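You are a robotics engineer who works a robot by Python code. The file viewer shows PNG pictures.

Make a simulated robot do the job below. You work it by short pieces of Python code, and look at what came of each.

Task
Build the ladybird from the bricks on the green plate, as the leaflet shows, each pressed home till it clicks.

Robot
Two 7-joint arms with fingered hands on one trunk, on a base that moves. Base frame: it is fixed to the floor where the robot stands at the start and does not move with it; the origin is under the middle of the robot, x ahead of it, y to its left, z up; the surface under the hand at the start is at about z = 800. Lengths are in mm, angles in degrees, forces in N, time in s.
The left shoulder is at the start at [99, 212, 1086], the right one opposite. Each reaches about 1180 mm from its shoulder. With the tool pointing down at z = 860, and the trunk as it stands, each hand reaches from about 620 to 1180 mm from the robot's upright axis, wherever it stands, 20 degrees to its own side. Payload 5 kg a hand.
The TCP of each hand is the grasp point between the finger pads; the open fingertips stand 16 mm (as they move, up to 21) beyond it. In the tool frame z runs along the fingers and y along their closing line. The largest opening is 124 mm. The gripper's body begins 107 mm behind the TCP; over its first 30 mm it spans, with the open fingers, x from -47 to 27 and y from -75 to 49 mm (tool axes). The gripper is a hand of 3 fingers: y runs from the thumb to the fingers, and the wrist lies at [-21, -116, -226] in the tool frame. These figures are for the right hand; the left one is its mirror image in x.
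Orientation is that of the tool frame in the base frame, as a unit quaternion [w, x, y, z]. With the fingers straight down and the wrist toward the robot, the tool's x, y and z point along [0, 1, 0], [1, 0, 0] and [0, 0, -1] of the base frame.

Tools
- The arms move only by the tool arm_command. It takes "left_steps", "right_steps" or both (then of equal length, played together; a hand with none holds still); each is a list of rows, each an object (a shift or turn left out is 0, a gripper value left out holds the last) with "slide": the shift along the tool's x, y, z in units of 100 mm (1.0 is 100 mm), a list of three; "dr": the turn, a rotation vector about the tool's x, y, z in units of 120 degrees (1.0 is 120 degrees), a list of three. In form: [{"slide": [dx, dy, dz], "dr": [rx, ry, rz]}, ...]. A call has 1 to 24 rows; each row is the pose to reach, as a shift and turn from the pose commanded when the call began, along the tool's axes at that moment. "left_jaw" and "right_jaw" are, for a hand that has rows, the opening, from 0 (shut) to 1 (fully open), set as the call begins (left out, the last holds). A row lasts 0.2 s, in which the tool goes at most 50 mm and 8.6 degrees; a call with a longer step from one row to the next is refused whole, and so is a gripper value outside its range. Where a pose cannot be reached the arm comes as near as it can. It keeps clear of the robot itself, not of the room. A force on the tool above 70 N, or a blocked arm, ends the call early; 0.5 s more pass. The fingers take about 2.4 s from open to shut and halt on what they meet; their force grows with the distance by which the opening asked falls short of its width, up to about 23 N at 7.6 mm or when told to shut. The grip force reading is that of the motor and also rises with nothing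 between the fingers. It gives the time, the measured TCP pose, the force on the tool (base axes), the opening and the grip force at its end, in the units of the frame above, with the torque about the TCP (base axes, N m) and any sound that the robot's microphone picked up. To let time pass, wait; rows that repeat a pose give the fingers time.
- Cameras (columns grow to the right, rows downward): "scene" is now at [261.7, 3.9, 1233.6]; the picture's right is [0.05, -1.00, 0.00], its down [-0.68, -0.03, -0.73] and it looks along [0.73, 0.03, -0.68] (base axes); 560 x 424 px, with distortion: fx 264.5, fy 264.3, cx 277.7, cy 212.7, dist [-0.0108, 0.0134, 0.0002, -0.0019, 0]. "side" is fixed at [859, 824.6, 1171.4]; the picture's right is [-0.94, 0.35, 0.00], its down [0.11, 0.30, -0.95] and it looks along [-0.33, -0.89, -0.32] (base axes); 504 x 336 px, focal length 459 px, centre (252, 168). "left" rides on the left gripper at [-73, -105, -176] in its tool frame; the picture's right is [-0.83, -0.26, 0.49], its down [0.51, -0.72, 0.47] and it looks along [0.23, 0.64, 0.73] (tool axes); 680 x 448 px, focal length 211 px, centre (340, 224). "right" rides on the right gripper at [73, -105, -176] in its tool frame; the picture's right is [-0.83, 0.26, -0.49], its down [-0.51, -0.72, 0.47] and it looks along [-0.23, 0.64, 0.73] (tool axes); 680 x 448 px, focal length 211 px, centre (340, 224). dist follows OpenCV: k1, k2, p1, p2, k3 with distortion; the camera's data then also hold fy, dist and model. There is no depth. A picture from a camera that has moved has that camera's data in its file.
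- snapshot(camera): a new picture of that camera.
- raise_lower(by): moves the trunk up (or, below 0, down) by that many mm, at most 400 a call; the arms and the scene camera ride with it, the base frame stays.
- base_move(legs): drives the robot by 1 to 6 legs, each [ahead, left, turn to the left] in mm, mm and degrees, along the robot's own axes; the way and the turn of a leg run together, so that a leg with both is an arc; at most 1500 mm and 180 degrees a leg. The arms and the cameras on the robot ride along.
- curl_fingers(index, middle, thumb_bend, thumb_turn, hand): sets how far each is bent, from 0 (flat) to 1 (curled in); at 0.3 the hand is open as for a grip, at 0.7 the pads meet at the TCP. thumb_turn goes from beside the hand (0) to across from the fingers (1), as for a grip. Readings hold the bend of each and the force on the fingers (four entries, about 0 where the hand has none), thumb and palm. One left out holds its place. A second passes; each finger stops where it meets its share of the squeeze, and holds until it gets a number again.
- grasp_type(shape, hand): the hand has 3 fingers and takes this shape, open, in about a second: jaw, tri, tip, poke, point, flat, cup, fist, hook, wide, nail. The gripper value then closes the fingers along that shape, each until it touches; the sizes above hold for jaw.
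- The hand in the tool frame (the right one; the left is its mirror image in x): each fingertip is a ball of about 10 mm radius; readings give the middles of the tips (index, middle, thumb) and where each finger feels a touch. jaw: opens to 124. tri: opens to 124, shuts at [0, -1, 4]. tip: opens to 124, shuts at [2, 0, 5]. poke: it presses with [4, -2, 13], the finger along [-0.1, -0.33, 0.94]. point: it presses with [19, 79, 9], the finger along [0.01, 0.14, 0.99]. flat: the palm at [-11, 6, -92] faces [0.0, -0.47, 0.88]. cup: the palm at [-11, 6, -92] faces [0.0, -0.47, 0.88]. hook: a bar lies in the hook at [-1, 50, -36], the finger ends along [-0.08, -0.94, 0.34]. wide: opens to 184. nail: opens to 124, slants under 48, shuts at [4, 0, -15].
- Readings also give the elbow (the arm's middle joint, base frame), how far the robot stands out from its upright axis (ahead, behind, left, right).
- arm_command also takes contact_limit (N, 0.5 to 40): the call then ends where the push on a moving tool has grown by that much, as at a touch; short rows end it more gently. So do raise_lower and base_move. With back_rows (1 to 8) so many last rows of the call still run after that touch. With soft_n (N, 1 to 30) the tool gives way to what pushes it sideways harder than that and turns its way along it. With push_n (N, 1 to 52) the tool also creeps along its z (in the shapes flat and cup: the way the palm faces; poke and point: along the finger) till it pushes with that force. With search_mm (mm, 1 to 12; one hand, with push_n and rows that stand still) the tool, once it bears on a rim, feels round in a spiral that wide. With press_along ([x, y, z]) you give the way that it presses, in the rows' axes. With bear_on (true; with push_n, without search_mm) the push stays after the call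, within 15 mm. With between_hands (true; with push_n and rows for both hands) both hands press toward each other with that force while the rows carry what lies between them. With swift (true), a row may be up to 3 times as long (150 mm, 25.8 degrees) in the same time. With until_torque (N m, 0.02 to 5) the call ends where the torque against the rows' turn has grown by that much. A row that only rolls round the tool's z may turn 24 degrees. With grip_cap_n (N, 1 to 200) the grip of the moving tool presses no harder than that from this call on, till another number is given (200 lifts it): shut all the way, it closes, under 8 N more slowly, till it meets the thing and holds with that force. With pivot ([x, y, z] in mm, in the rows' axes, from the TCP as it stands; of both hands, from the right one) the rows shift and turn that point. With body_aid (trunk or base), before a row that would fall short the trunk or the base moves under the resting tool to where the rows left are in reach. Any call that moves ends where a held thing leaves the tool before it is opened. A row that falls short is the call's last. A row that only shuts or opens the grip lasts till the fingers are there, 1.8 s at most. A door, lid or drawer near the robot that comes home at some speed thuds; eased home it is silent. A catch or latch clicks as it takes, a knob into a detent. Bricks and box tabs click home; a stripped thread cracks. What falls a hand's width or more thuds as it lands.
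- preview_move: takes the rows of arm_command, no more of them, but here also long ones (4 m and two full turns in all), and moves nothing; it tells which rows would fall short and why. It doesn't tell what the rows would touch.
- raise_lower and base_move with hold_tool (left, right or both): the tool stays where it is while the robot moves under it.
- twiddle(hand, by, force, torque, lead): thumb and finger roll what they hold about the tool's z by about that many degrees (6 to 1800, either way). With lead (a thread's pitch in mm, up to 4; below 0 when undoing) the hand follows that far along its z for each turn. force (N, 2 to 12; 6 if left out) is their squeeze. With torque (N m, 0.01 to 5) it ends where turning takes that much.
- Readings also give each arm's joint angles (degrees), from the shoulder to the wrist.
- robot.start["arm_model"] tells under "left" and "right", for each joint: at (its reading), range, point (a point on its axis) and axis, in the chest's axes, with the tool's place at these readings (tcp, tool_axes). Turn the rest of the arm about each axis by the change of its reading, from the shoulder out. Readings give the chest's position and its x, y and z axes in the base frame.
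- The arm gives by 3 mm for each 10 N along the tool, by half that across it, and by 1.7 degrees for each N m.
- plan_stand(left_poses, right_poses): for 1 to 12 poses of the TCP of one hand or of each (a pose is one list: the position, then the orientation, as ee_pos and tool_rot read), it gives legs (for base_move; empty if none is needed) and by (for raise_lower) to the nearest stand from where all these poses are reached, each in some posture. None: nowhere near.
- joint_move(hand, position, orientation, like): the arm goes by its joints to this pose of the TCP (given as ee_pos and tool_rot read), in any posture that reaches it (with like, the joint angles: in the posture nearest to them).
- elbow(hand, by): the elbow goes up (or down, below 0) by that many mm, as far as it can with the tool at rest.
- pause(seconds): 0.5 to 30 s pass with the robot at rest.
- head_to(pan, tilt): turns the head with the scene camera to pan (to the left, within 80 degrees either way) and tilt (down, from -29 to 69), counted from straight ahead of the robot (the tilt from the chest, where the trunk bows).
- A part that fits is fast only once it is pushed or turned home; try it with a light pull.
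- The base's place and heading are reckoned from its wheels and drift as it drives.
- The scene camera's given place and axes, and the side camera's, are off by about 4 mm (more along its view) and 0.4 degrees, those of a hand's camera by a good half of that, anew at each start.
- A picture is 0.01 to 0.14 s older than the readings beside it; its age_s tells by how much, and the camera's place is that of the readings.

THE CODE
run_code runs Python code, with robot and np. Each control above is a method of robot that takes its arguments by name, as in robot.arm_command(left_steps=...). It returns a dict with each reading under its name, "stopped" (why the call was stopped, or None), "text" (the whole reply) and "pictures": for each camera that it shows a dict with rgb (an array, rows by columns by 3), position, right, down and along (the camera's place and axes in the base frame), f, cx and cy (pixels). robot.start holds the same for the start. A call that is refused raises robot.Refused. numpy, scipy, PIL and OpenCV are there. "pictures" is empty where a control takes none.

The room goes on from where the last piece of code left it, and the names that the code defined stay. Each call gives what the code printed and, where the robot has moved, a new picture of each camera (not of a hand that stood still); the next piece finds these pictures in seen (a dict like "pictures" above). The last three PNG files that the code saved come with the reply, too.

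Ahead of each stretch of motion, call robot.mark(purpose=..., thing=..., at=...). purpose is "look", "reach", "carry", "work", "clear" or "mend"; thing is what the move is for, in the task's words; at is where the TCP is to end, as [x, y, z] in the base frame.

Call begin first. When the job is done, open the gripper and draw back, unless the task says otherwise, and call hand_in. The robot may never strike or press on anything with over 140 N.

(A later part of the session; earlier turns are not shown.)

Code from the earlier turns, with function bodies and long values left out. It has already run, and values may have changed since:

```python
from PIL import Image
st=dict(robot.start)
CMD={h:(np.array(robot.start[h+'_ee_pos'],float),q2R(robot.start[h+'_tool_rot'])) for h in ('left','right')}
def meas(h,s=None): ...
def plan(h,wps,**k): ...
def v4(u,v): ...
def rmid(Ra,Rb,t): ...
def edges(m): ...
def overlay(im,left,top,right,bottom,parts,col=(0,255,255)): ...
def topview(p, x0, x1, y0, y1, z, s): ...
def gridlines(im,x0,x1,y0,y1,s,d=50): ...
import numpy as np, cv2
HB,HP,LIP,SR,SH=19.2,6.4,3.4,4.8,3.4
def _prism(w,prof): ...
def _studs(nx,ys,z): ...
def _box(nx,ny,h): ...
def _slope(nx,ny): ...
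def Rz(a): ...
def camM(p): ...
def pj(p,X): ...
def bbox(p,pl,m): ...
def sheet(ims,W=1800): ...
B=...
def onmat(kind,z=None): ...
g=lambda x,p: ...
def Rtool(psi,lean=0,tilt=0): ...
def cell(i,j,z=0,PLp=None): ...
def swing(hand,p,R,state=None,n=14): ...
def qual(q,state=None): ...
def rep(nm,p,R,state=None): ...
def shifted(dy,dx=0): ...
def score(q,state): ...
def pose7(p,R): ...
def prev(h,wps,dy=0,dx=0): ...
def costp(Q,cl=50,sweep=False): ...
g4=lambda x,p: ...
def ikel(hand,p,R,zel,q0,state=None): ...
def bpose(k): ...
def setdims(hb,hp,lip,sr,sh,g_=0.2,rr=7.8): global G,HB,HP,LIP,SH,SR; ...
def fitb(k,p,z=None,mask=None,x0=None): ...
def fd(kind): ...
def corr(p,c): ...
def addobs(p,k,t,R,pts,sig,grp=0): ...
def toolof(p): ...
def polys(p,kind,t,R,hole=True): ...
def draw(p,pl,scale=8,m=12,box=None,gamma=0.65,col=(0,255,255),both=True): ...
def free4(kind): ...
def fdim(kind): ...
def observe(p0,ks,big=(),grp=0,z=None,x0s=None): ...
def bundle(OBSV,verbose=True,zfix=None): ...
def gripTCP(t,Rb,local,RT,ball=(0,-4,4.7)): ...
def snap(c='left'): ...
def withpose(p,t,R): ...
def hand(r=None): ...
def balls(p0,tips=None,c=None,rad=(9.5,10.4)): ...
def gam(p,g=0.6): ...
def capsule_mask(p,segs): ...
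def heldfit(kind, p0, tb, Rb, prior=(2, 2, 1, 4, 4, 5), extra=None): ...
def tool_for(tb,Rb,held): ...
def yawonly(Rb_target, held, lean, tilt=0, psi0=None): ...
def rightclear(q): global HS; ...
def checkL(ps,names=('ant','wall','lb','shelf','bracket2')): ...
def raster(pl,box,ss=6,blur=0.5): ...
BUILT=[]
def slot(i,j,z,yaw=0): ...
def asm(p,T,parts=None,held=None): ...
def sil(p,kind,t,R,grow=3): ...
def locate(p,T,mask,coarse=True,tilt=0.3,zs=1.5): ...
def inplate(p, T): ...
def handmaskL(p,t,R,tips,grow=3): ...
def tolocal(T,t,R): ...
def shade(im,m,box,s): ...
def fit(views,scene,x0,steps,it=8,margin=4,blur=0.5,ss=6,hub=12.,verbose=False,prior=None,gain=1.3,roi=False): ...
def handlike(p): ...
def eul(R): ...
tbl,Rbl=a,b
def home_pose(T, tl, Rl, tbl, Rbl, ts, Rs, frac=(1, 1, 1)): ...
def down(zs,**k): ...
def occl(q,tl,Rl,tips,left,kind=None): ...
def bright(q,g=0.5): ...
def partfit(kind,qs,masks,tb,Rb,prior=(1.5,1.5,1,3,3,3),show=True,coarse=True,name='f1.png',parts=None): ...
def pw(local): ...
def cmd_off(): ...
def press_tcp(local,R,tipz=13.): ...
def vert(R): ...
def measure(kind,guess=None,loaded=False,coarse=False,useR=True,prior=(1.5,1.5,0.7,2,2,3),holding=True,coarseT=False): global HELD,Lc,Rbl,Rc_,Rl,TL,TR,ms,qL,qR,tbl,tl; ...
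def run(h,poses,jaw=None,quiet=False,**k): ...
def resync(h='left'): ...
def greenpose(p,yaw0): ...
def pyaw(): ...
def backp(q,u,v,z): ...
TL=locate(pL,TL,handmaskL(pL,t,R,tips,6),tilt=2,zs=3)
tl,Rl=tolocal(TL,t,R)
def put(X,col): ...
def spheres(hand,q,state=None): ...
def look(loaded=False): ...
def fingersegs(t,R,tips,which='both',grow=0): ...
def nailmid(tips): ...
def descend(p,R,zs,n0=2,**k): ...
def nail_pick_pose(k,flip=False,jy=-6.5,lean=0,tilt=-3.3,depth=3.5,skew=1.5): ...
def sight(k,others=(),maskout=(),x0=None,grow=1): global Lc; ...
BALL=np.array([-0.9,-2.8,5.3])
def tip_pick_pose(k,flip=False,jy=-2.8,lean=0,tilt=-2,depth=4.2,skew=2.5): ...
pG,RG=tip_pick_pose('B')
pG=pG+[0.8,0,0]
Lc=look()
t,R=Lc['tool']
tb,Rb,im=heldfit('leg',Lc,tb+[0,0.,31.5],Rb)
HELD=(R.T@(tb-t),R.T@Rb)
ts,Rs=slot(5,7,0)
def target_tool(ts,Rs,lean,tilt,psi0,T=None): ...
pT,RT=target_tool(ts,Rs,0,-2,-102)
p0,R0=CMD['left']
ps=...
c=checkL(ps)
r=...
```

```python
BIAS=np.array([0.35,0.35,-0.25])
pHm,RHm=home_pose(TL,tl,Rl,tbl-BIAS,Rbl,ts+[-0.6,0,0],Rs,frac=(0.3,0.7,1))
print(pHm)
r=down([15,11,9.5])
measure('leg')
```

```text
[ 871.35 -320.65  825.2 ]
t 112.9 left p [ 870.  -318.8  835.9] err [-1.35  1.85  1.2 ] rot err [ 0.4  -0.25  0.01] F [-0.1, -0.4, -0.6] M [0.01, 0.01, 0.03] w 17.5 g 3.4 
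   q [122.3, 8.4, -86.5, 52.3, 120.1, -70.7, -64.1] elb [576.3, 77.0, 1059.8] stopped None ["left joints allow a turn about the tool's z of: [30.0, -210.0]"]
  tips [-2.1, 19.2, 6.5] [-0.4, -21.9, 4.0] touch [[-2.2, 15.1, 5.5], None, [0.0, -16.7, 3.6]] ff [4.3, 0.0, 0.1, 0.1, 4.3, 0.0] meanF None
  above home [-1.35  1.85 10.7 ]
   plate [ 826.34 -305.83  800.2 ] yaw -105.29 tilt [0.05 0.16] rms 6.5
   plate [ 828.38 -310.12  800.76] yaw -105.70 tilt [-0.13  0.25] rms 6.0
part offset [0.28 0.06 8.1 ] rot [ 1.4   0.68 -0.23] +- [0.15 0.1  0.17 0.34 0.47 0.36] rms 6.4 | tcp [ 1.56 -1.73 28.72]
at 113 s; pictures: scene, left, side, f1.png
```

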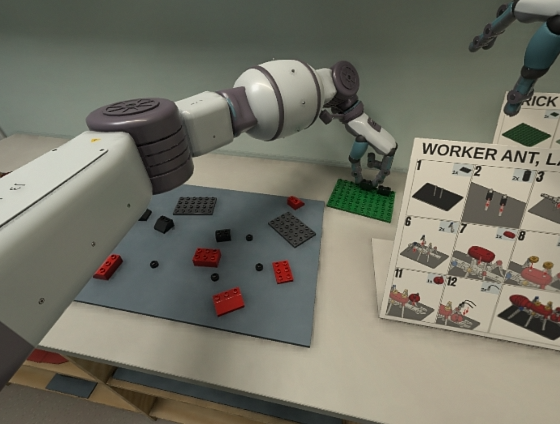

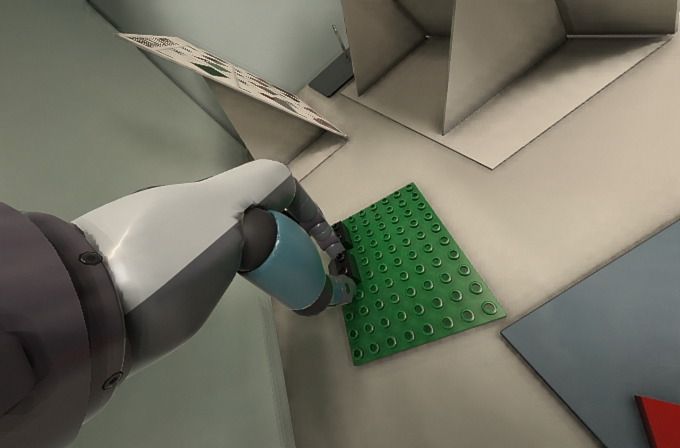

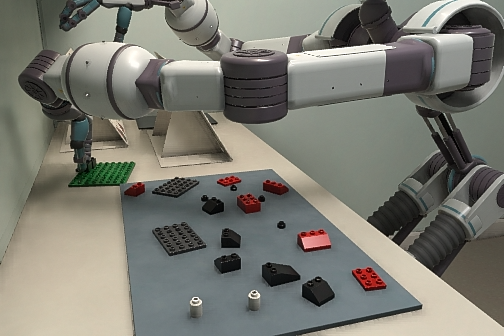

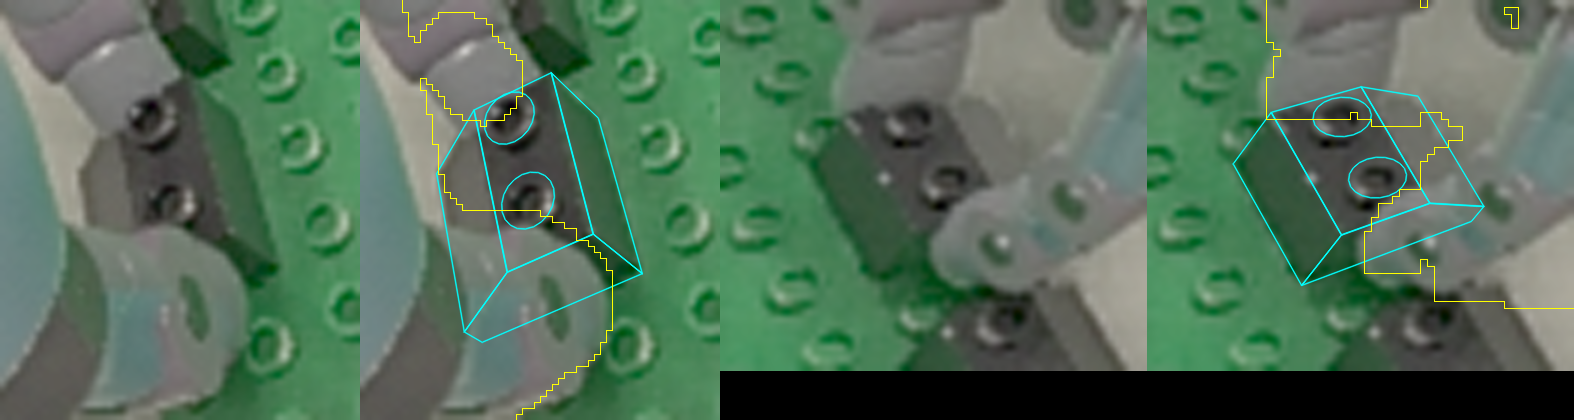

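```python
p0,R0=CMD['left']; Rw=Rz(pyaw())
robot.mark(purpose='carry',thing='leg 2 (black slope)',at=[float(v) for v in p0])
p1=p0+Rw@np.array([-0.5,0.2,0.8])
r=run('left',[(p1,R0)],jaw=0.27); hand(r)
measure('leg',guess=(ts+[0,0,4.2],Rs),holding=False,prior=(2.5,2.5,0.5,2,2,5))
```

```text
t 114.5 left p [ 871.1 -318.4  835.9] err [-0.58  1.82  0.4 ] rot err [ 0.4  -0.25  0.01] F [0.1, 0.7, 0.0] M [0.0, -0.02, 0.0] w 34.1 g 0.0 
   q [122.3, 8.6, -86.5, 52.5, 120.1, -70.8, -64.1] elb [575.0, 80.9, 1058.4] stopped None ["left joints allow a turn about the tool's z of: [30.0, -210.0]"]
  tips [-0.9, 27.6, 4.9] [0.2, -28.4, 3.9] touch None ff [0.3, 0.0, 0.0, 0.0, 0.0, 0.0] meanF None
   plate [ 826.97 -308.07  797.71] yaw -105.88 tilt [0.06 0.98] rms 7.0
   plate [ 828.43 -312.07  800.64] yaw -106.20 tilt [-0.2   0.18] rms 6.0
part offset [0.19 0.58 5.11] rot [2.49 0.75 0.85] +- [0.12 0.09 0.13 0.32 0.38 0.34] rms 6.6 | tcp [-0.76 -2.27 31.4 ]
at 115 s; pictures: scene, left, side, f1.png
```

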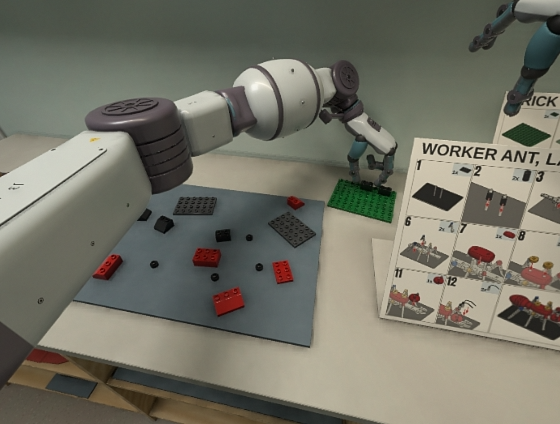

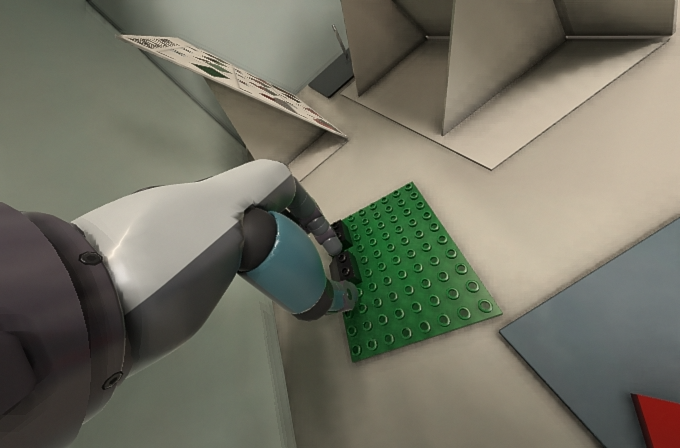

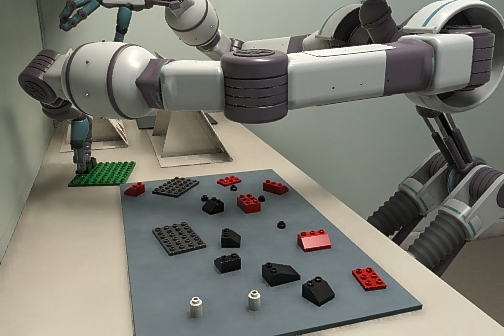

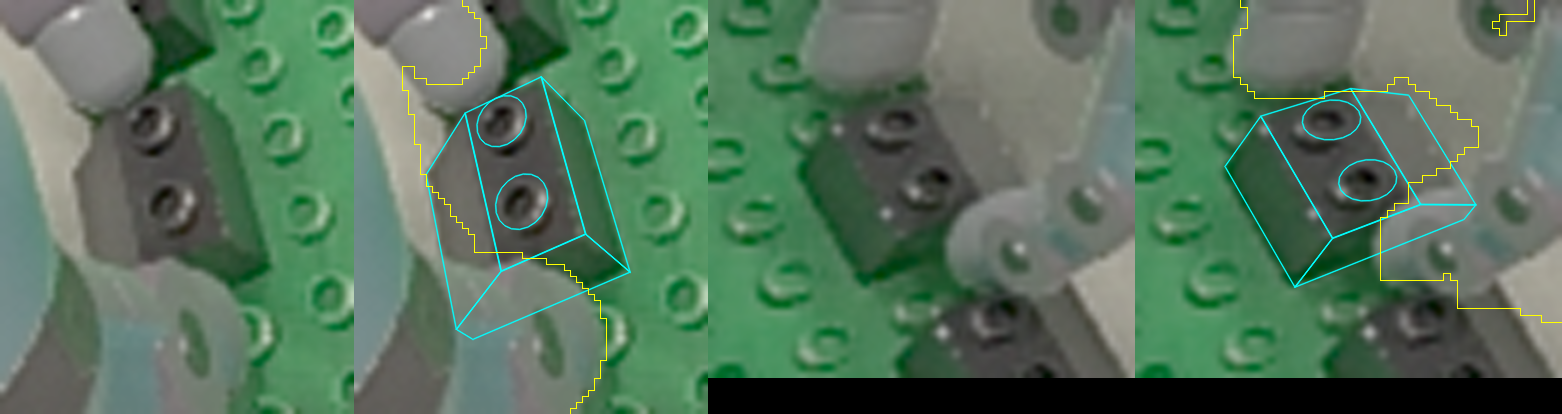

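```python
IDX=np.array([-3.9,4.5,4.8])   # index pad centre with the pinch shut
def press_pose(ts,Rs,local,top,R):
    # TCP pose at which the index nail just touches the top (part still 4.2 proud)
    c=pw(ts+Rs@np.array([local[0],local[1],0])); p=c-R@IDX; p[2]=806.4+ts[2]-HP*0+4.2+top+17.5-ZOFF
    return p
ZOFF=slot(5,7,0)[0][2]; print(ts,ZOFF)
p0,R0=CMD['left']
RP=Rtool(pyaw(),0,0)
pP=press_pose(ts,Rs,(-4.5,-3.0),HB,RP); print(pP,p0)
robot.mark(purpose='work',thing='leg 2 (black slope)',at=[float(v) for v in pP-[0,0,4]])
r=run('left',[(p0+[0,0,z],R0) for z in (6,14,19)])
r=run('left',[(pP+[0,0,8],RP)]*2,jaw=0.0,grip_cap_n=8); hand(r)
measure('leg',guess=(ts+[0,0,4.2],Rs),holding=False,prior=(2.5,2.5,0.5,2,2,5))
print('index in slot frame',Rs.T@(tl+Rl@np.array(st['left_fingertips'][0])-ts))
```

```text
[ 0.  48.   6.4] 6.4
[ 876.47 -312.79  847.3 ] [ 871.68 -320.22  835.5 ]
t 115.5 left p [ 869.7 -318.6  855.9] err [-1.98  1.62  1.4 ] rot err [ 0.39 -0.37  0.01] F [-0.3, -0.7, 0.4] M [-0.01, -0.02, -0.01] w 33.6 g 0.0 
   q [124.3, 8.8, -87.1, 53.1, 121.4, -71.2, -63.2] elb [577.3, 83.5, 1070.8] stopped None ["left joints allow a turn about the tool's z of: [30.0, -210.0]"]
t 116.4 left p [ 875.1 -311.6  856.3] err [-1.37  1.19  1.  ] rot err [ 0.08 -0.24  0.25] F [0.4, 0.2, -0.1] M [-0.03, 0.01, 0.01] w 17.0 g 0.0 
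   q [124.9, 7.2, -87.3, 49.9, 120.8, -74.8, -67.0] elb [580.4, 67.5, 1075.5] stopped None ["left joints allow a turn about the tool's z of: [30.0, -210.0]"]
  tips [-2.1, 18.2, 5.8] [-0.1, -18.9, 4.0] touch None ff [0.0, 0.0, 0.0, 0.1, 0.0, 0.1] meanF None
   plate [ 826.43 -308.65  799.18] yaw -105.80 tilt [0.1  0.17] rms 6.6
   plate [ 828.35 -312.17  800.76] yaw -106.22 tilt [-0.08  0.28] rms 5.8
part offset [-0.15  0.43  3.3 ] rot [ 2.19 -0.18  0.85] +- [0.1  0.09 0.14 0.31 0.33 0.32] rms 6.9 | tcp [-9.6   0.08 50.52]
index in slot frame [ 8.58 -1.92 44.61]
at 117 s; pictures: scene, left, side, f1.png
```

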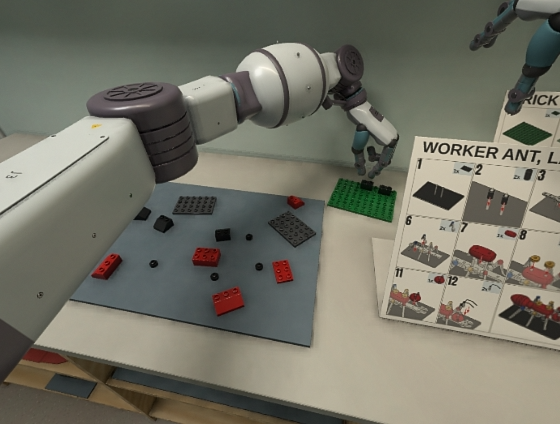

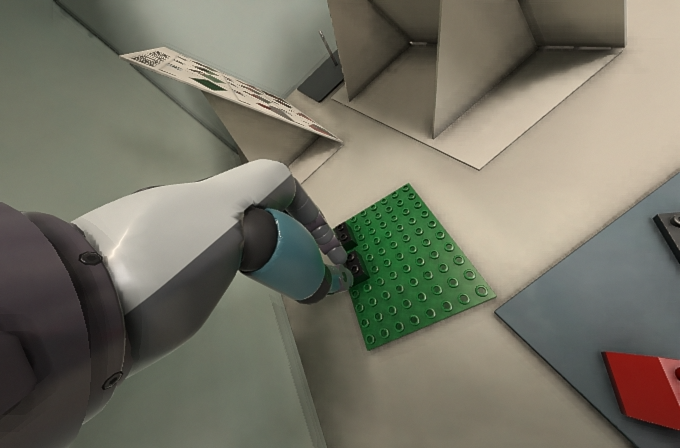

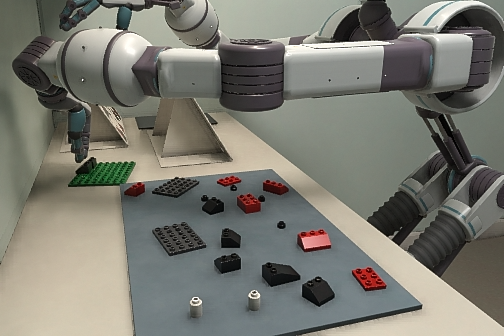

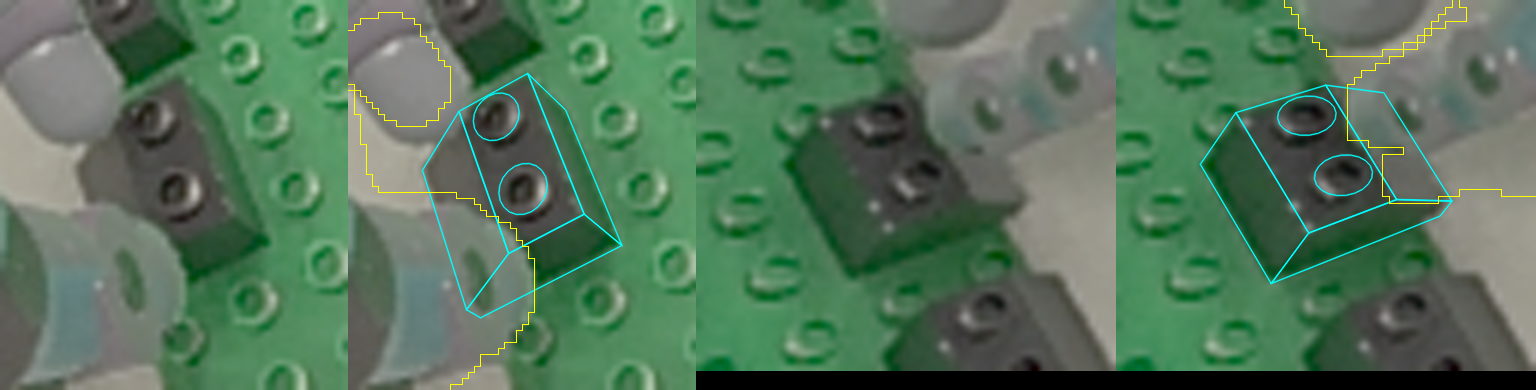

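```python
r=robot.snapshot(camera='left'); print(r['text'][:1500]); print([k for k in r])
```

```text
taken
['stopped', 'text', 'taken', 'pictures']
at 117 s; pictures: none, as the robot has not moved
```

```python
p0,R0=CMD['left']
# index pad should be at (-4.5,-3) of the brick; tcp now at (-9.6,0.1), index when shut at about (+4.5,-3.9) from the tcp
cur=Rs.T@(tl+Rl@IDX-ts); print(cur)
pP[:2]=(p0+Rz(pyaw())@Rs@(np.array([-4.5,-3.0,0])-cur))[:2]
r=run('left',[(pP+[0,0,z],RP) for z in (6,4,1,-2,-5)]); hand(r)
print('index in slot frame',Rs.T@(TL[1].T@(meas('left')[0]+meas('left')[1]@np.array(st['left_fingertips'][0])-TL[0])-ts))
```

```text
[-5.1  -3.78 45.68]
t 118.3 left p [ 874.6 -313.6  845.7] err [-2.46 -0.02  3.4 ] rot err [ 0.1  -0.13  0.25] F [-0.5, -0.5, 3.3] M [-0.02, 0.02, 0.02] w 0.0 g 8.8 
   q [124.0, 7.0, -87.1, 49.7, 120.3, -74.4, -67.4] elb [576.6, 66.2, 1068.7] stopped None ["left joints allow a turn about the tool's z of: [30.0, -210.0]"]
  tips [-4.5, 6.3, 6.1] [0.3, -8.6, 3.2] touch None ff [0.0, 0.0, 0.1, 0.1, 0.1, 0.1] meanF None
index in slot frame [-1.92 -4.81 34.04]
at 118 s; pictures: scene, left, side
```

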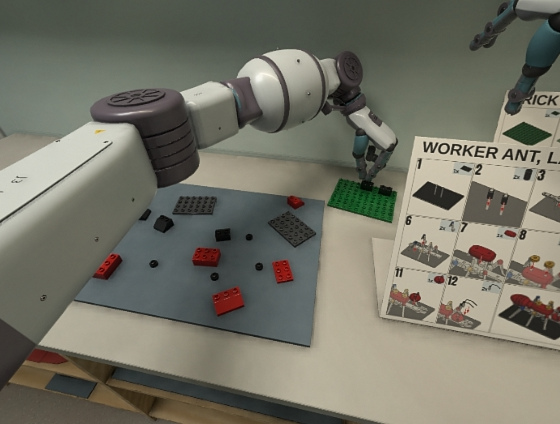

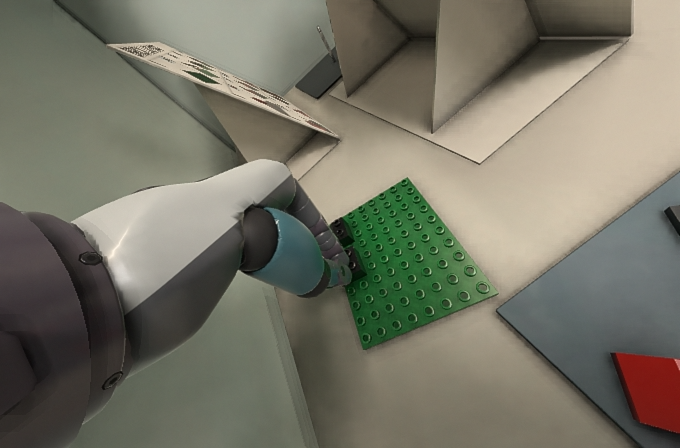

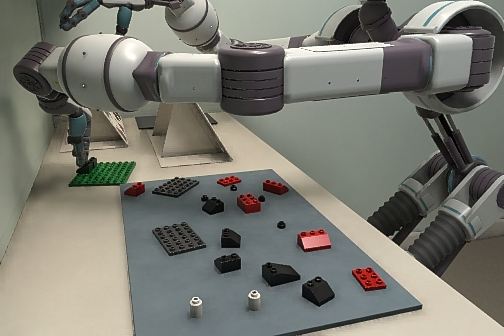

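```python
r=run('left',[(pP+[0.8,0.3,z],RP) for z in (-9,-13,-17,-21)]); hand(r)
print('index in slot frame',Rs.T@(TL[1].T@(meas('left')[0]+meas('left')[1]@np.array(st['left_fingertips'][0])-TL[0])-ts))
```

```text
t 119.8 left p [ 876.8 -314.1  842.7] err [-1.06 -0.82 16.4 ] rot err [-0.73 -0.25  0.36] F [4.1, -3.5, 25.9] M [-0.25, 0.19, 0.1] w 0.0 g 7.9 
   q [123.6, 6.7, -87.6, 48.7, 121.2, -73.8, -68.5] elb [577.6, 62.2, 1068.7] stopped None ["left joints allow a turn about the tool's z of: [30.0, -210.0]", 'heard: click']
  tips [-4.4, 7.0, 4.3] [0.3, -8.6, 3.2] touch [[-5.8, 7.6, 12.3], None, None] ff [35.6, 0.0, 0.1, 0.0, 0.0, 0.0] meanF None
index in slot frame [-1.28 -2.42 32.91]
at 120 s; pictures: scene, left, side
```

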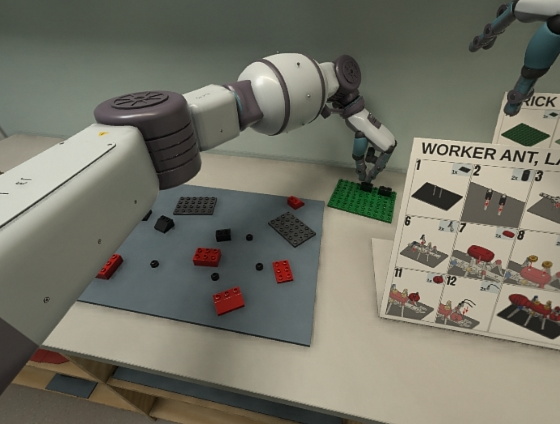

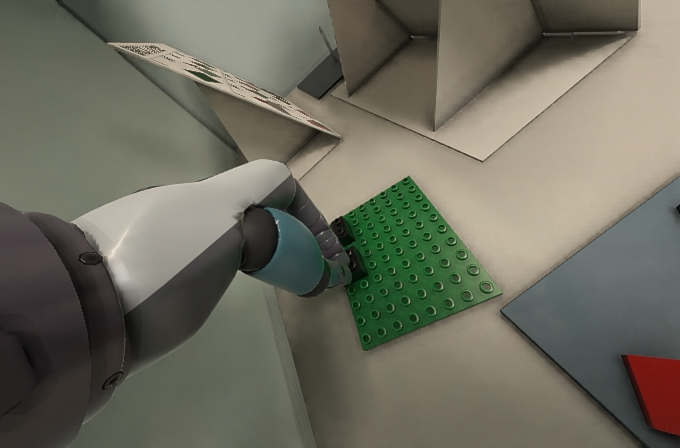

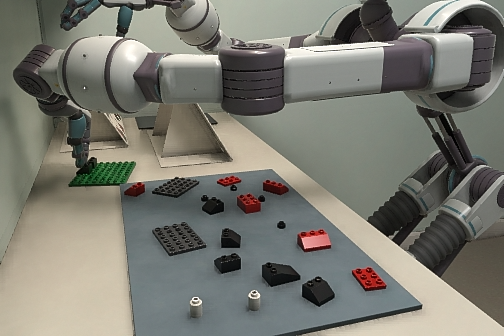

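```python
measure('leg',guess=(ts+[0,0,0.5],Rs),holding=False,loaded=True,prior=(1,1,1.5,2,2,2))
print(BUILT)
pG,RG=tip_pick_pose('C'); print(pG, B['C'])
```

```text
plate [ 826.33 -308.51  800.  ] yaw -106.06 tilt [0.01 0.23] rms 6.5
   plate [ 827.74 -311.75  798.4 ] yaw -106.51 tilt [-0.35 -0.14] rms 6.3
part offset [0.02 0.41 0.15] rot [ 1.52  0.38 -0.26] +- [0.11 0.1  0.18 0.38 0.4  0.39] rms 7.6 | tcp [-8.45  2.44 35.8 ]
[('leg', array([48. , 48. ,  6.4]), array([[ 1., -0.,  0.],
       [ 0.,  1.,  0.],
       [ 0.,  0.,  1.]]))]
[639.8   12.14 827.39] ['leg', 640.7963585174724, 15.105424421279398, -73.66298926578988]
at 120 s; pictures: f1.png
```

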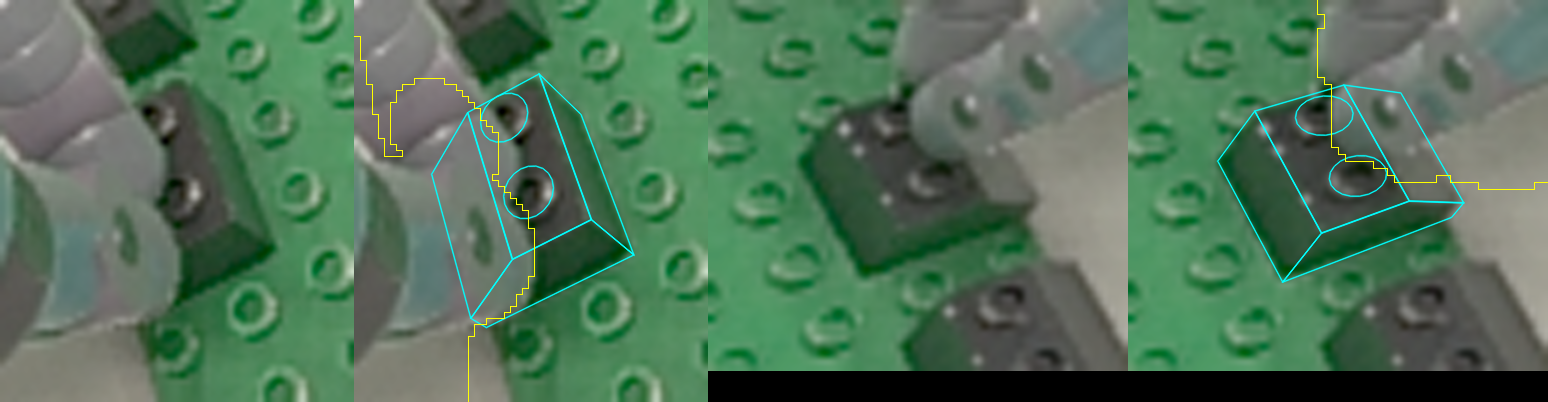

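```python
BUILT.append(('leg',ts,Rs))
def fl(p): return [float(v) for v in p]
def liftoff(thing,z):
    p0,R0=CMD['left']; robot.mark(purpose='clear',thing=thing,at=fl(np.r_[p0[:2],z]))
    n=max(2,int(np.ceil((z-p0[2])/20)))
    return run('left',[(np.r_[p0[:2],p0[2]+(z-p0[2])*(i+1)/n],R0) for i in range(n)],quiet=True)
def reach(thing,pG,RG,jaw,hover=17,zfly=880,mid=None,minc=9,**k):
    p0,R0=CMD['left']; d=pG-p0; L=np.linalg.norm(d[:2]); f=min(0.3,45/L)
    wps=[(np.r_[p0[:2]+f*d[:2],max(zfly,p0[2])],rmid(R0,RG,0.05),30)]+(mid or [])+[(np.r_[pG[:2]-0.5*f*d[:2],max(zfly-8,pG[2]+hover+18)],RG,20),(pG+[0,0,hover],RG)]
    ps=plan('left',wps); c=checkL(ps)
    if c<minc or len(ps)>24: print('NOT RUN'); return None
    robot.mark(purpose='reach',thing=thing,at=fl(pG))
    r=run('left',ps,jaw=jaw,**k); hand(r); return r
liftoff('leg 2 (black slope)',858)
pG,RG=tip_pick_pose('C')
r=reach('leg 3 (black slope)',pG,RG,0.39)
if r: sight('C',others=('spot1','brick'),grow=0)
```

```text
11 rows {'ant': (77, 7), 'lb': (185, 5), 'wall': (22, 10), 'shelf': (196, 14), 'bracket2': (111, 10)} right arm 159 elbow z 1081 q [128.  66. -95. 119. 104. -50. -24.] ikerr 0.3
t 124.1 left p [638.4  12.6 844.5] err [-1.4   0.46  0.11] rot err [ 0.05 -0.13 -0.06] F [0.5, -0.3, -0.3] M [-0.01, 0.04, -0.01] w 48.3 g 0.1 
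   q [127.9, 66.3, -95.5, 119.4, 103.6, -49.6, -23.7] elb [325.9, 467.9, 1091.1] stopped None ["left joints allow a turn about the tool's z of: [170.0, -160.0]"]
  tips [0.1, 34.2, 4.0] [-0.6, -35.1, 4.0] touch None ff [0.0, 0.0, 0.0, 0.1, 0.0, 0.0] meanF None
C [641.96  16.11 -72.98] was [640.8  15.1 -73.7] rms 4.8 tool-cmd [-1.09  0.05  0.06]
spot1 [643.4 -43.1] [645.  -43.2   0. ]
brick [571.32  28.75 -87.24] [570.8  27.8 -87.4]
at 124 s; pictures: scene, left, side, f1.png
```

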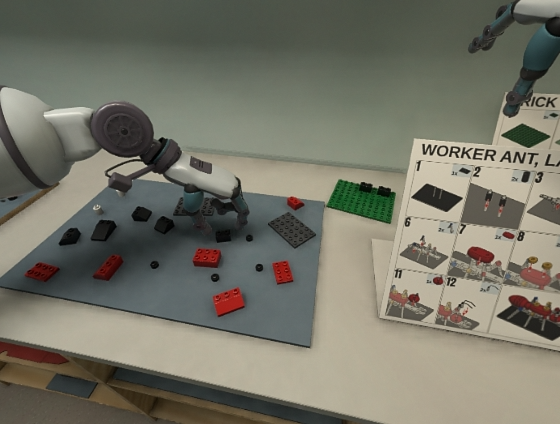

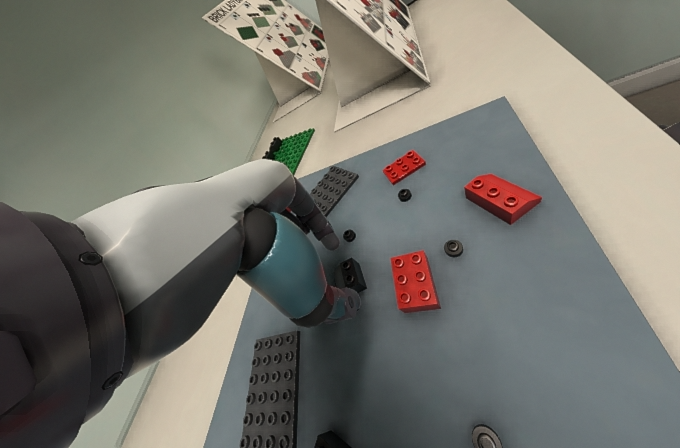

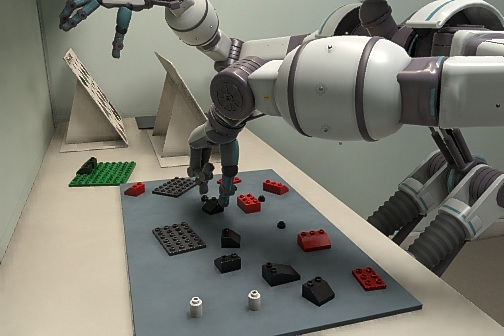

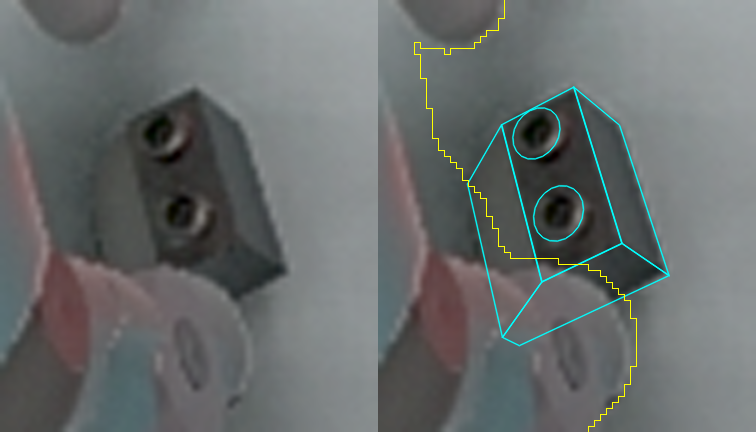

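```python
def grab(k,pG,RG,thing,at,cap=3.5,zs=(10,4,0.5,0),lift=(5,13,22,32),kind=None):
    kind=kind or B[k][0]
    global HELD,Lc
    r=descend(pG,RG,list(zs))
    r=run('left',[(pG,RG)],jaw=0.0,grip_cap_n=cap); hand(r)
    robot.mark(purpose='carry',thing=thing,at=fl(at))
    r=run('left',[(pG+[0,0,z],RG) for z in lift]); hand(r)
    Lc=look(); t,R=Lc['tool']; tb,Rb=bpose(k); tb,Rb,im=heldfit(kind,Lc,tb+[0,0.,lift[-1]-0.5],Rb); Image.fromarray(im).save('a.png'); print(tb,eul(Rb)); HELD=(R.T@(tb-t),R.T@Rb); print('HELD',HELD[0])
    return r
B['C'][1:]=[641.6,15.8,-73.2]
pG,RG=tip_pick_pose('C',lean=2); pG=pG+[0.8,0,0]
ts,Rs=slot(2,7,0)
r=grab('C',pG,RG,'leg 3 (black slope)',pw(ts)+[0,0,30])
```

```text
t 125.0 left p [641.   12.6 827.8] err [-0.26 -0.16  0.38] rot err [0.02 0.02 0.36] F [0.8, -0.1, -1.3] M [-0.01, 0.0, 0.0] w 48.3 g 0.0 
   q [126.8, 66.5, -96.2, 120.4, 99.0, -47.4, -21.7] elb [326.4, 466.9, 1089.3] stopped None ["left joints allow a turn about the tool's z of: [170.0, -160.0]"]
  tips [0.1, 34.2, 4.0] [-0.6, -35.1, 4.0] touch None ff [0.1, 0.1, 0.0, 0.0, 0.1, 0.0] meanF None
  above target [-0.26 -0.16  0.38]
t 126.7 left p [640.9  12.4 828.2] err [-0.36 -0.36  0.78] rot err [ 0.04 -0.09  0.36] F [0.3, 1.0, -1.1] M [-0.05, -0.02, -0.02] w 30.9 g 3.3 
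   q [126.8, 66.5, -96.2, 120.4, 99.0, -47.4, -21.7] elb [326.4, 466.9, 1089.3] stopped None ["left joints allow a turn about the tool's z of: [170.0, -160.0]"]
  tips [-2.0, 22.9, 5.1] [0.1, -24.2, 2.7] touch [[-1.2, 15.2, 4.1], None, [0.6, -16.8, 4.1]] ff [2.8, 0.1, 0.0, 0.0, 2.7, 0.0] meanF [0.37, -0.04, 0.11]
t 128.0 left p [639.5  13.7 860.8] err [-1.76  0.94  1.38] rot err [ 0.04 -0.09  0.36] F [-0.3, -0.1, -0.1] M [0.02, 0.03, -0.03] w 30.7 g 3.6 
   q [129.8, 66.8, -95.3, 120.7, 101.6, -49.9, -21.3] elb [321.0, 469.7, 1101.2] stopped None ["left joints allow a turn about the tool's z of: [170.0, -160.0]"]
  tips [-2.0, 22.9, 5.1] [0.1, -24.2, 2.7] touch [[-1.4, 15.1, 4.7], None, [-0.1, -16.5, 4.3]] ff [2.7, 0.0, 0.0, 0.0, 2.8, 0.0] meanF None
held fit [ 2.04  0.95  1.18  0.8  -1.41  0.09] +- [0.21 0.1  0.24 0.24 0.31 0.27] rms 3.6
[643.4   13.84 839.68] [ -0.2   -1.72 -73.11]
HELD [ 2.38 -0.22 20.63]
at 128 s; pictures: scene, left, side, a.png
```

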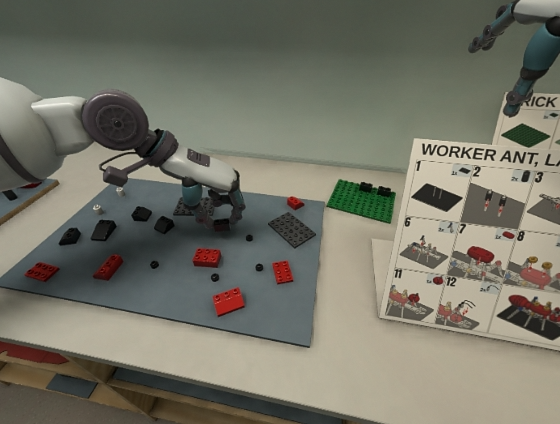

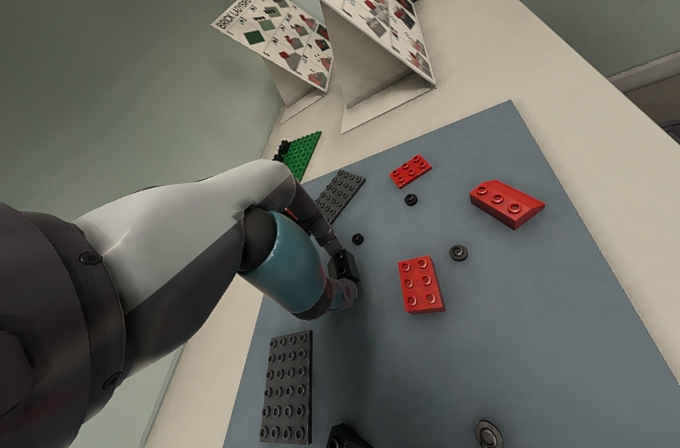

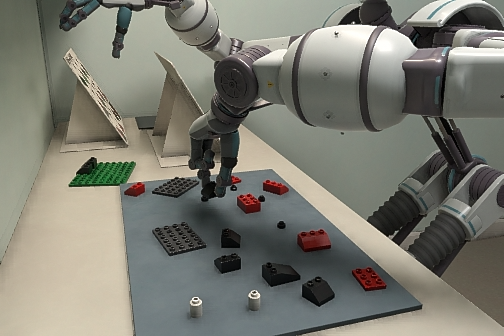

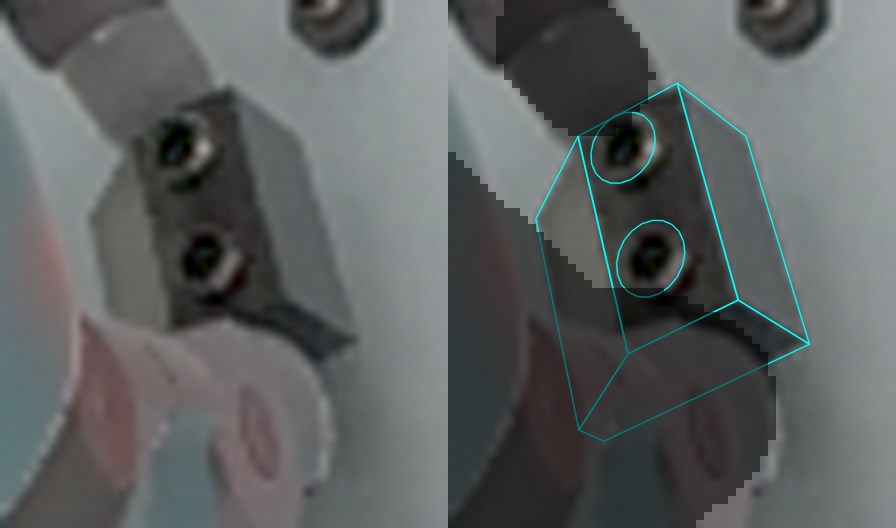

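```python
def carry(kind,thing,lean,tilt,psi0,hover=19,zfly=880,app=(-6,25),minc=9,mid=None,coarseT=True,**mk):
    global pT,RT
    pT,RT=target_tool(ts,Rs,lean,tilt,psi0); print('target',pT,eul(RT@HELD[1]))
    p0,R0=CMD['left']; d=pT-p0; L=np.linalg.norm(d[:2]); f=min(0.3,40/L); zf=max(zfly,pT[2]+hover+30)
    ps=plan('left',[(np.r_[p0[:2]+f*d[:2],zf],rmid(R0,RT,0.12),30)]+(mid or [])+[(np.r_[pT[:2]+app,zf-5],RT,25),(pT+[0,0,hover],RT)])
    c=checkL(ps)
    if c<minc or len(ps)>24: print('NOT RUN'); return None
    robot.mark(purpose='carry',thing=thing,at=fl(pT+[0,0,5]))
    r=run('left',ps); hand(r)
    if not r['stopped']: measure(kind,coarseT=coarseT,**mk)
    return r
r=carry('leg','leg 3 (black slope)',2.5,-2,-103,app=(-14,18))
```

```text
target [ 882.66 -274.42  826.9 ] [  -0.36   -2.04 -106.04]
10 rows {'ant': (89, 5), 'lb': (210, 5), 'wall': (17, 10), 'shelf': (191, 14), 'bracket2': (90, 15)} right arm 193 elbow z 1069 q [123.  13. -88.  55. 121. -70. -68.] ikerr 0.0
t 130.5 left p [ 881.6 -274.6  845.4] err [-1.06 -0.18 -0.5 ] rot err [0.01 0.31 0.22] F [0.2, 0.1, -0.1] M [-0.01, 0.01, 0.01] w 30.6 g 3.5 
   q [124.0, 13.2, -87.7, 56.1, 121.4, -70.2, -66.8] elb [572.0, 116.8, 1069.3] stopped None ["left joints allow a turn about the tool's z of: [40.0, -220.0]"]
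  tips [-2.0, 22.9, 5.1] [0.1, -24.2, 2.7] touch [[-0.1, 15.0, 4.0], None, [0.9, -15.5, 3.2]] ff [2.8, 0.0, 0.0, 0.0, 2.8, 0.0] meanF None
   plate [ 827.04 -307.44  799.29] yaw -105.77 tilt [0.07 0.26] rms 6.2
   plate [ 826.96 -309.99  800.04] yaw -106.17 tilt [-0.46  0.18] rms 6.1
part offset [ 1.65 -0.84 20.1 ] rot [ 1.4  -0.12 -0.29] +- [0.13 0.09 0.13 0.31 0.37 0.35] rms 6.4 | tcp [ 1.89 -4.05 40.05]
at 130 s; pictures: scene, left, side, f1.png
```

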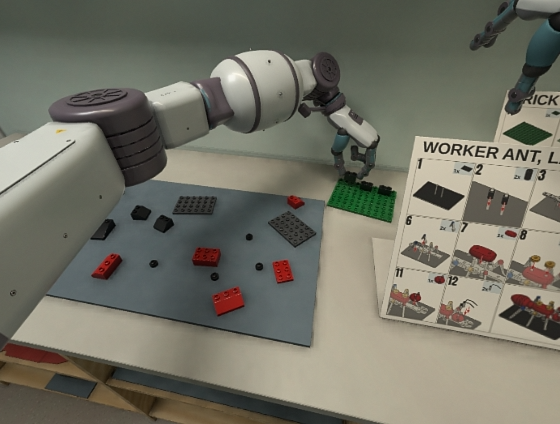

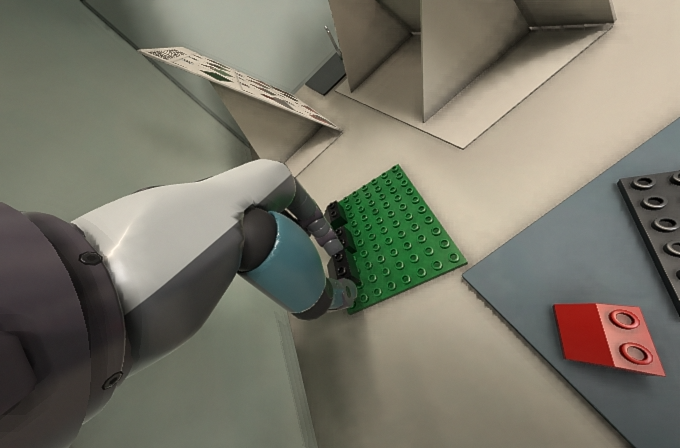

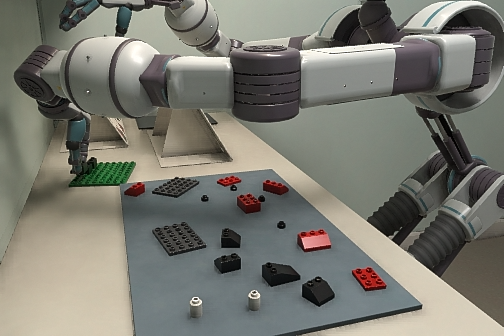

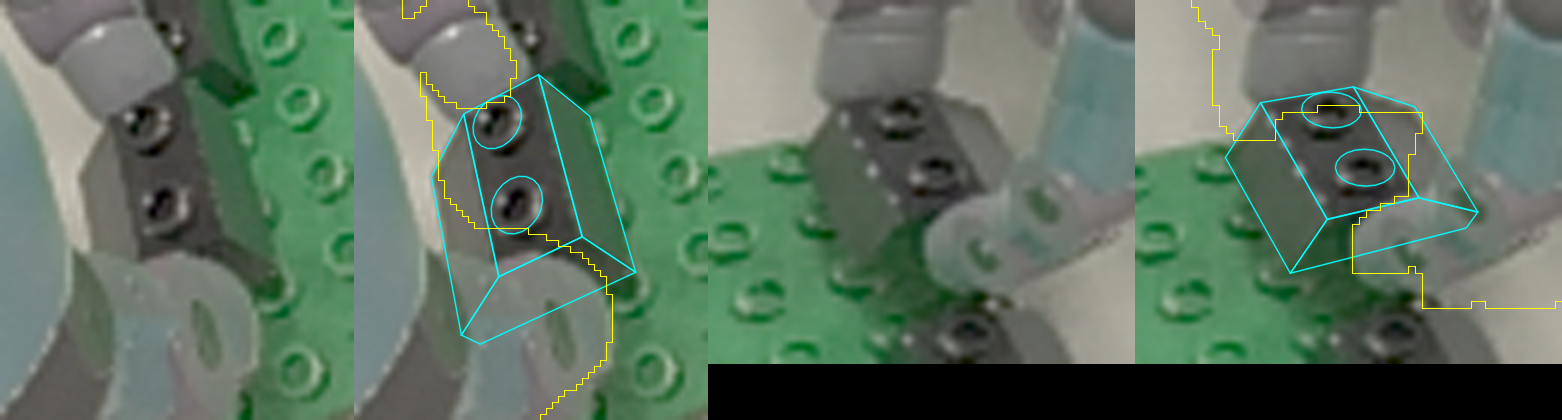

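```python
pHm,RHm=home_pose(TL,tl,Rl,tbl-BIAS,Rbl,ts+[-0.2,0,0],Rs,frac=(0.3,0.7,1))
r=down([15,11,9.3])
measure('leg')
```

```text
t 131.6 left p [ 882.6 -273.3  835.3] err [-1.74  0.09  0.43] rot err [-0.18 -0.07 -0.19] F [-0.1, -0.5, 0.8] M [0.02, 0.01, 0.02] w 30.6 g 3.3 
   q [123.1, 13.0, -87.5, 55.4, 121.0, -70.2, -67.4] elb [575.1, 117.3, 1061.1] stopped None ["left joints allow a turn about the tool's z of: [40.0, -220.0]"]
  tips [-2.0, 22.9, 5.1] [0.1, -24.2, 2.7] touch [[0.0, 14.7, 4.0], None, [-0.1, -15.7, 3.5]] ff [2.9, 0.0, 0.0, 0.0, 2.7, 0.1] meanF None
  above home [-1.74  0.09  9.73]
   plate [ 826.22 -307.54  799.05] yaw -105.85 tilt [0.16 0.21] rms 6.1
   plate [ 826.88 -310.09  800.07] yaw -106.17 tilt [-0.35  0.14] rms 6.0
part offset [-0.67  0.35  9.94] rot [1.9  0.64 0.11] +- [0.14 0.09 0.13 0.34 0.43 0.36] rms 6.4 | tcp [-0.06 -2.85 29.61]
at 132 s; pictures: scene, left, side, f1.png
```

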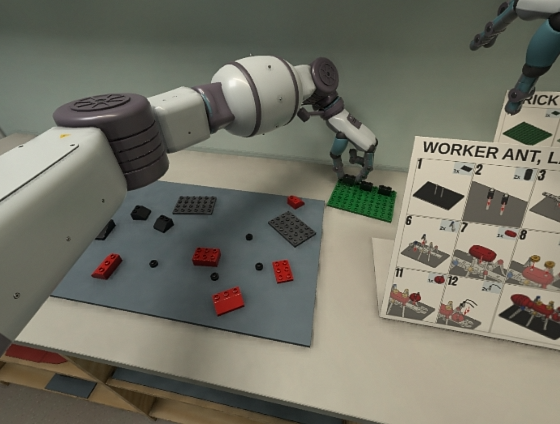

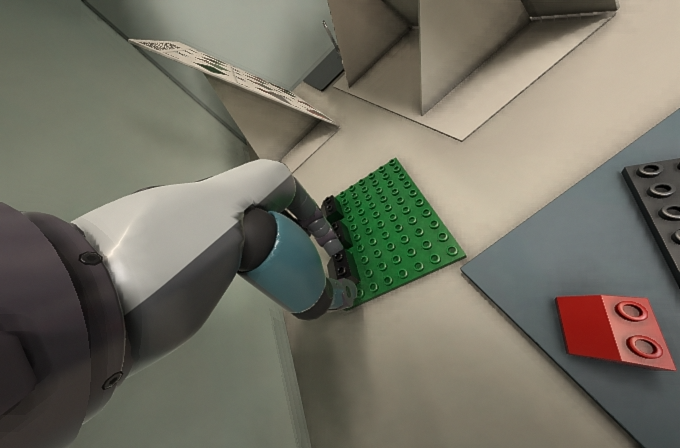

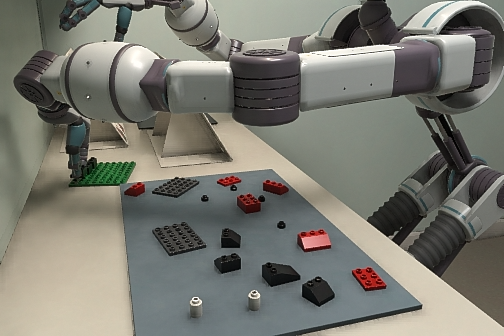

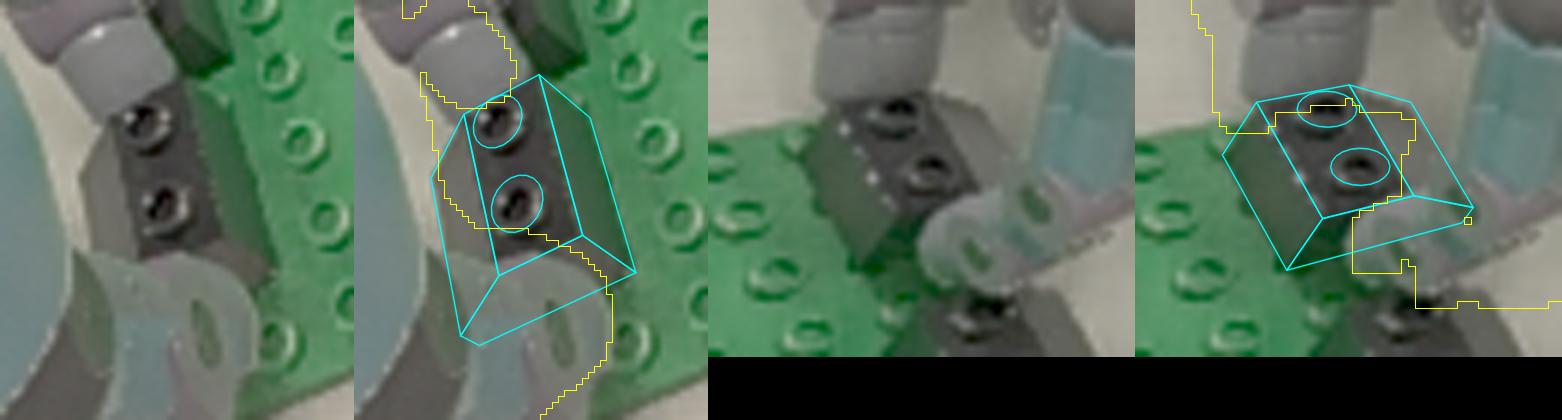

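```python
p0,R0=CMD['left']; Rw=Rz(pyaw())
p1=p0+Rw@np.array([0.7,0.0,-1.0])
r=run('left',[(p1,R0)],jaw=0.265); hand(r)
measure('leg',guess=(ts+[0,0,4.2],Rs),holding=False,prior=(2.5,2.5,0.5,2,2,5))
```

```text
t 132.1 left p [ 882.1 -275.   834.5] err [-2.05 -0.94  0.63] rot err [-0.18 -0.07 -0.19] F [0.3, 0.3, 0.7] M [-0.02, 0.01, -0.01] w 32.3 g 0.1 
   q [123.0, 12.9, -87.5, 55.3, 120.9, -70.1, -67.5] elb [572.9, 114.3, 1060.7] stopped None ["left joints allow a turn about the tool's z of: [40.0, -220.0]"]
  tips [-2.1, 23.0, 4.1] [-0.5, -27.0, 3.6] touch [[-4.0, 26.8, 8.6], None, [0.1, -16.4, 4.0]] ff [1.5, 0.0, 0.1, 0.0, 0.5, 0.0] meanF None
   plate [ 825.59 -308.13  797.63] yaw -106.02 tilt [0.08 1.2 ] rms 6.7
   plate [ 826.66 -311.83  800.09] yaw -106.48 tilt [-0.47  0.16] rms 5.7
part offset [3.18 3.03 6.15] rot [ 3.97 -4.28 -1.43] +- [0.18 0.13 0.2  0.45 0.57 0.49] rms 7.1 | tcp [ 0.85 -2.22 31.02]
at 132 s; pictures: scene, side, f1.png
```

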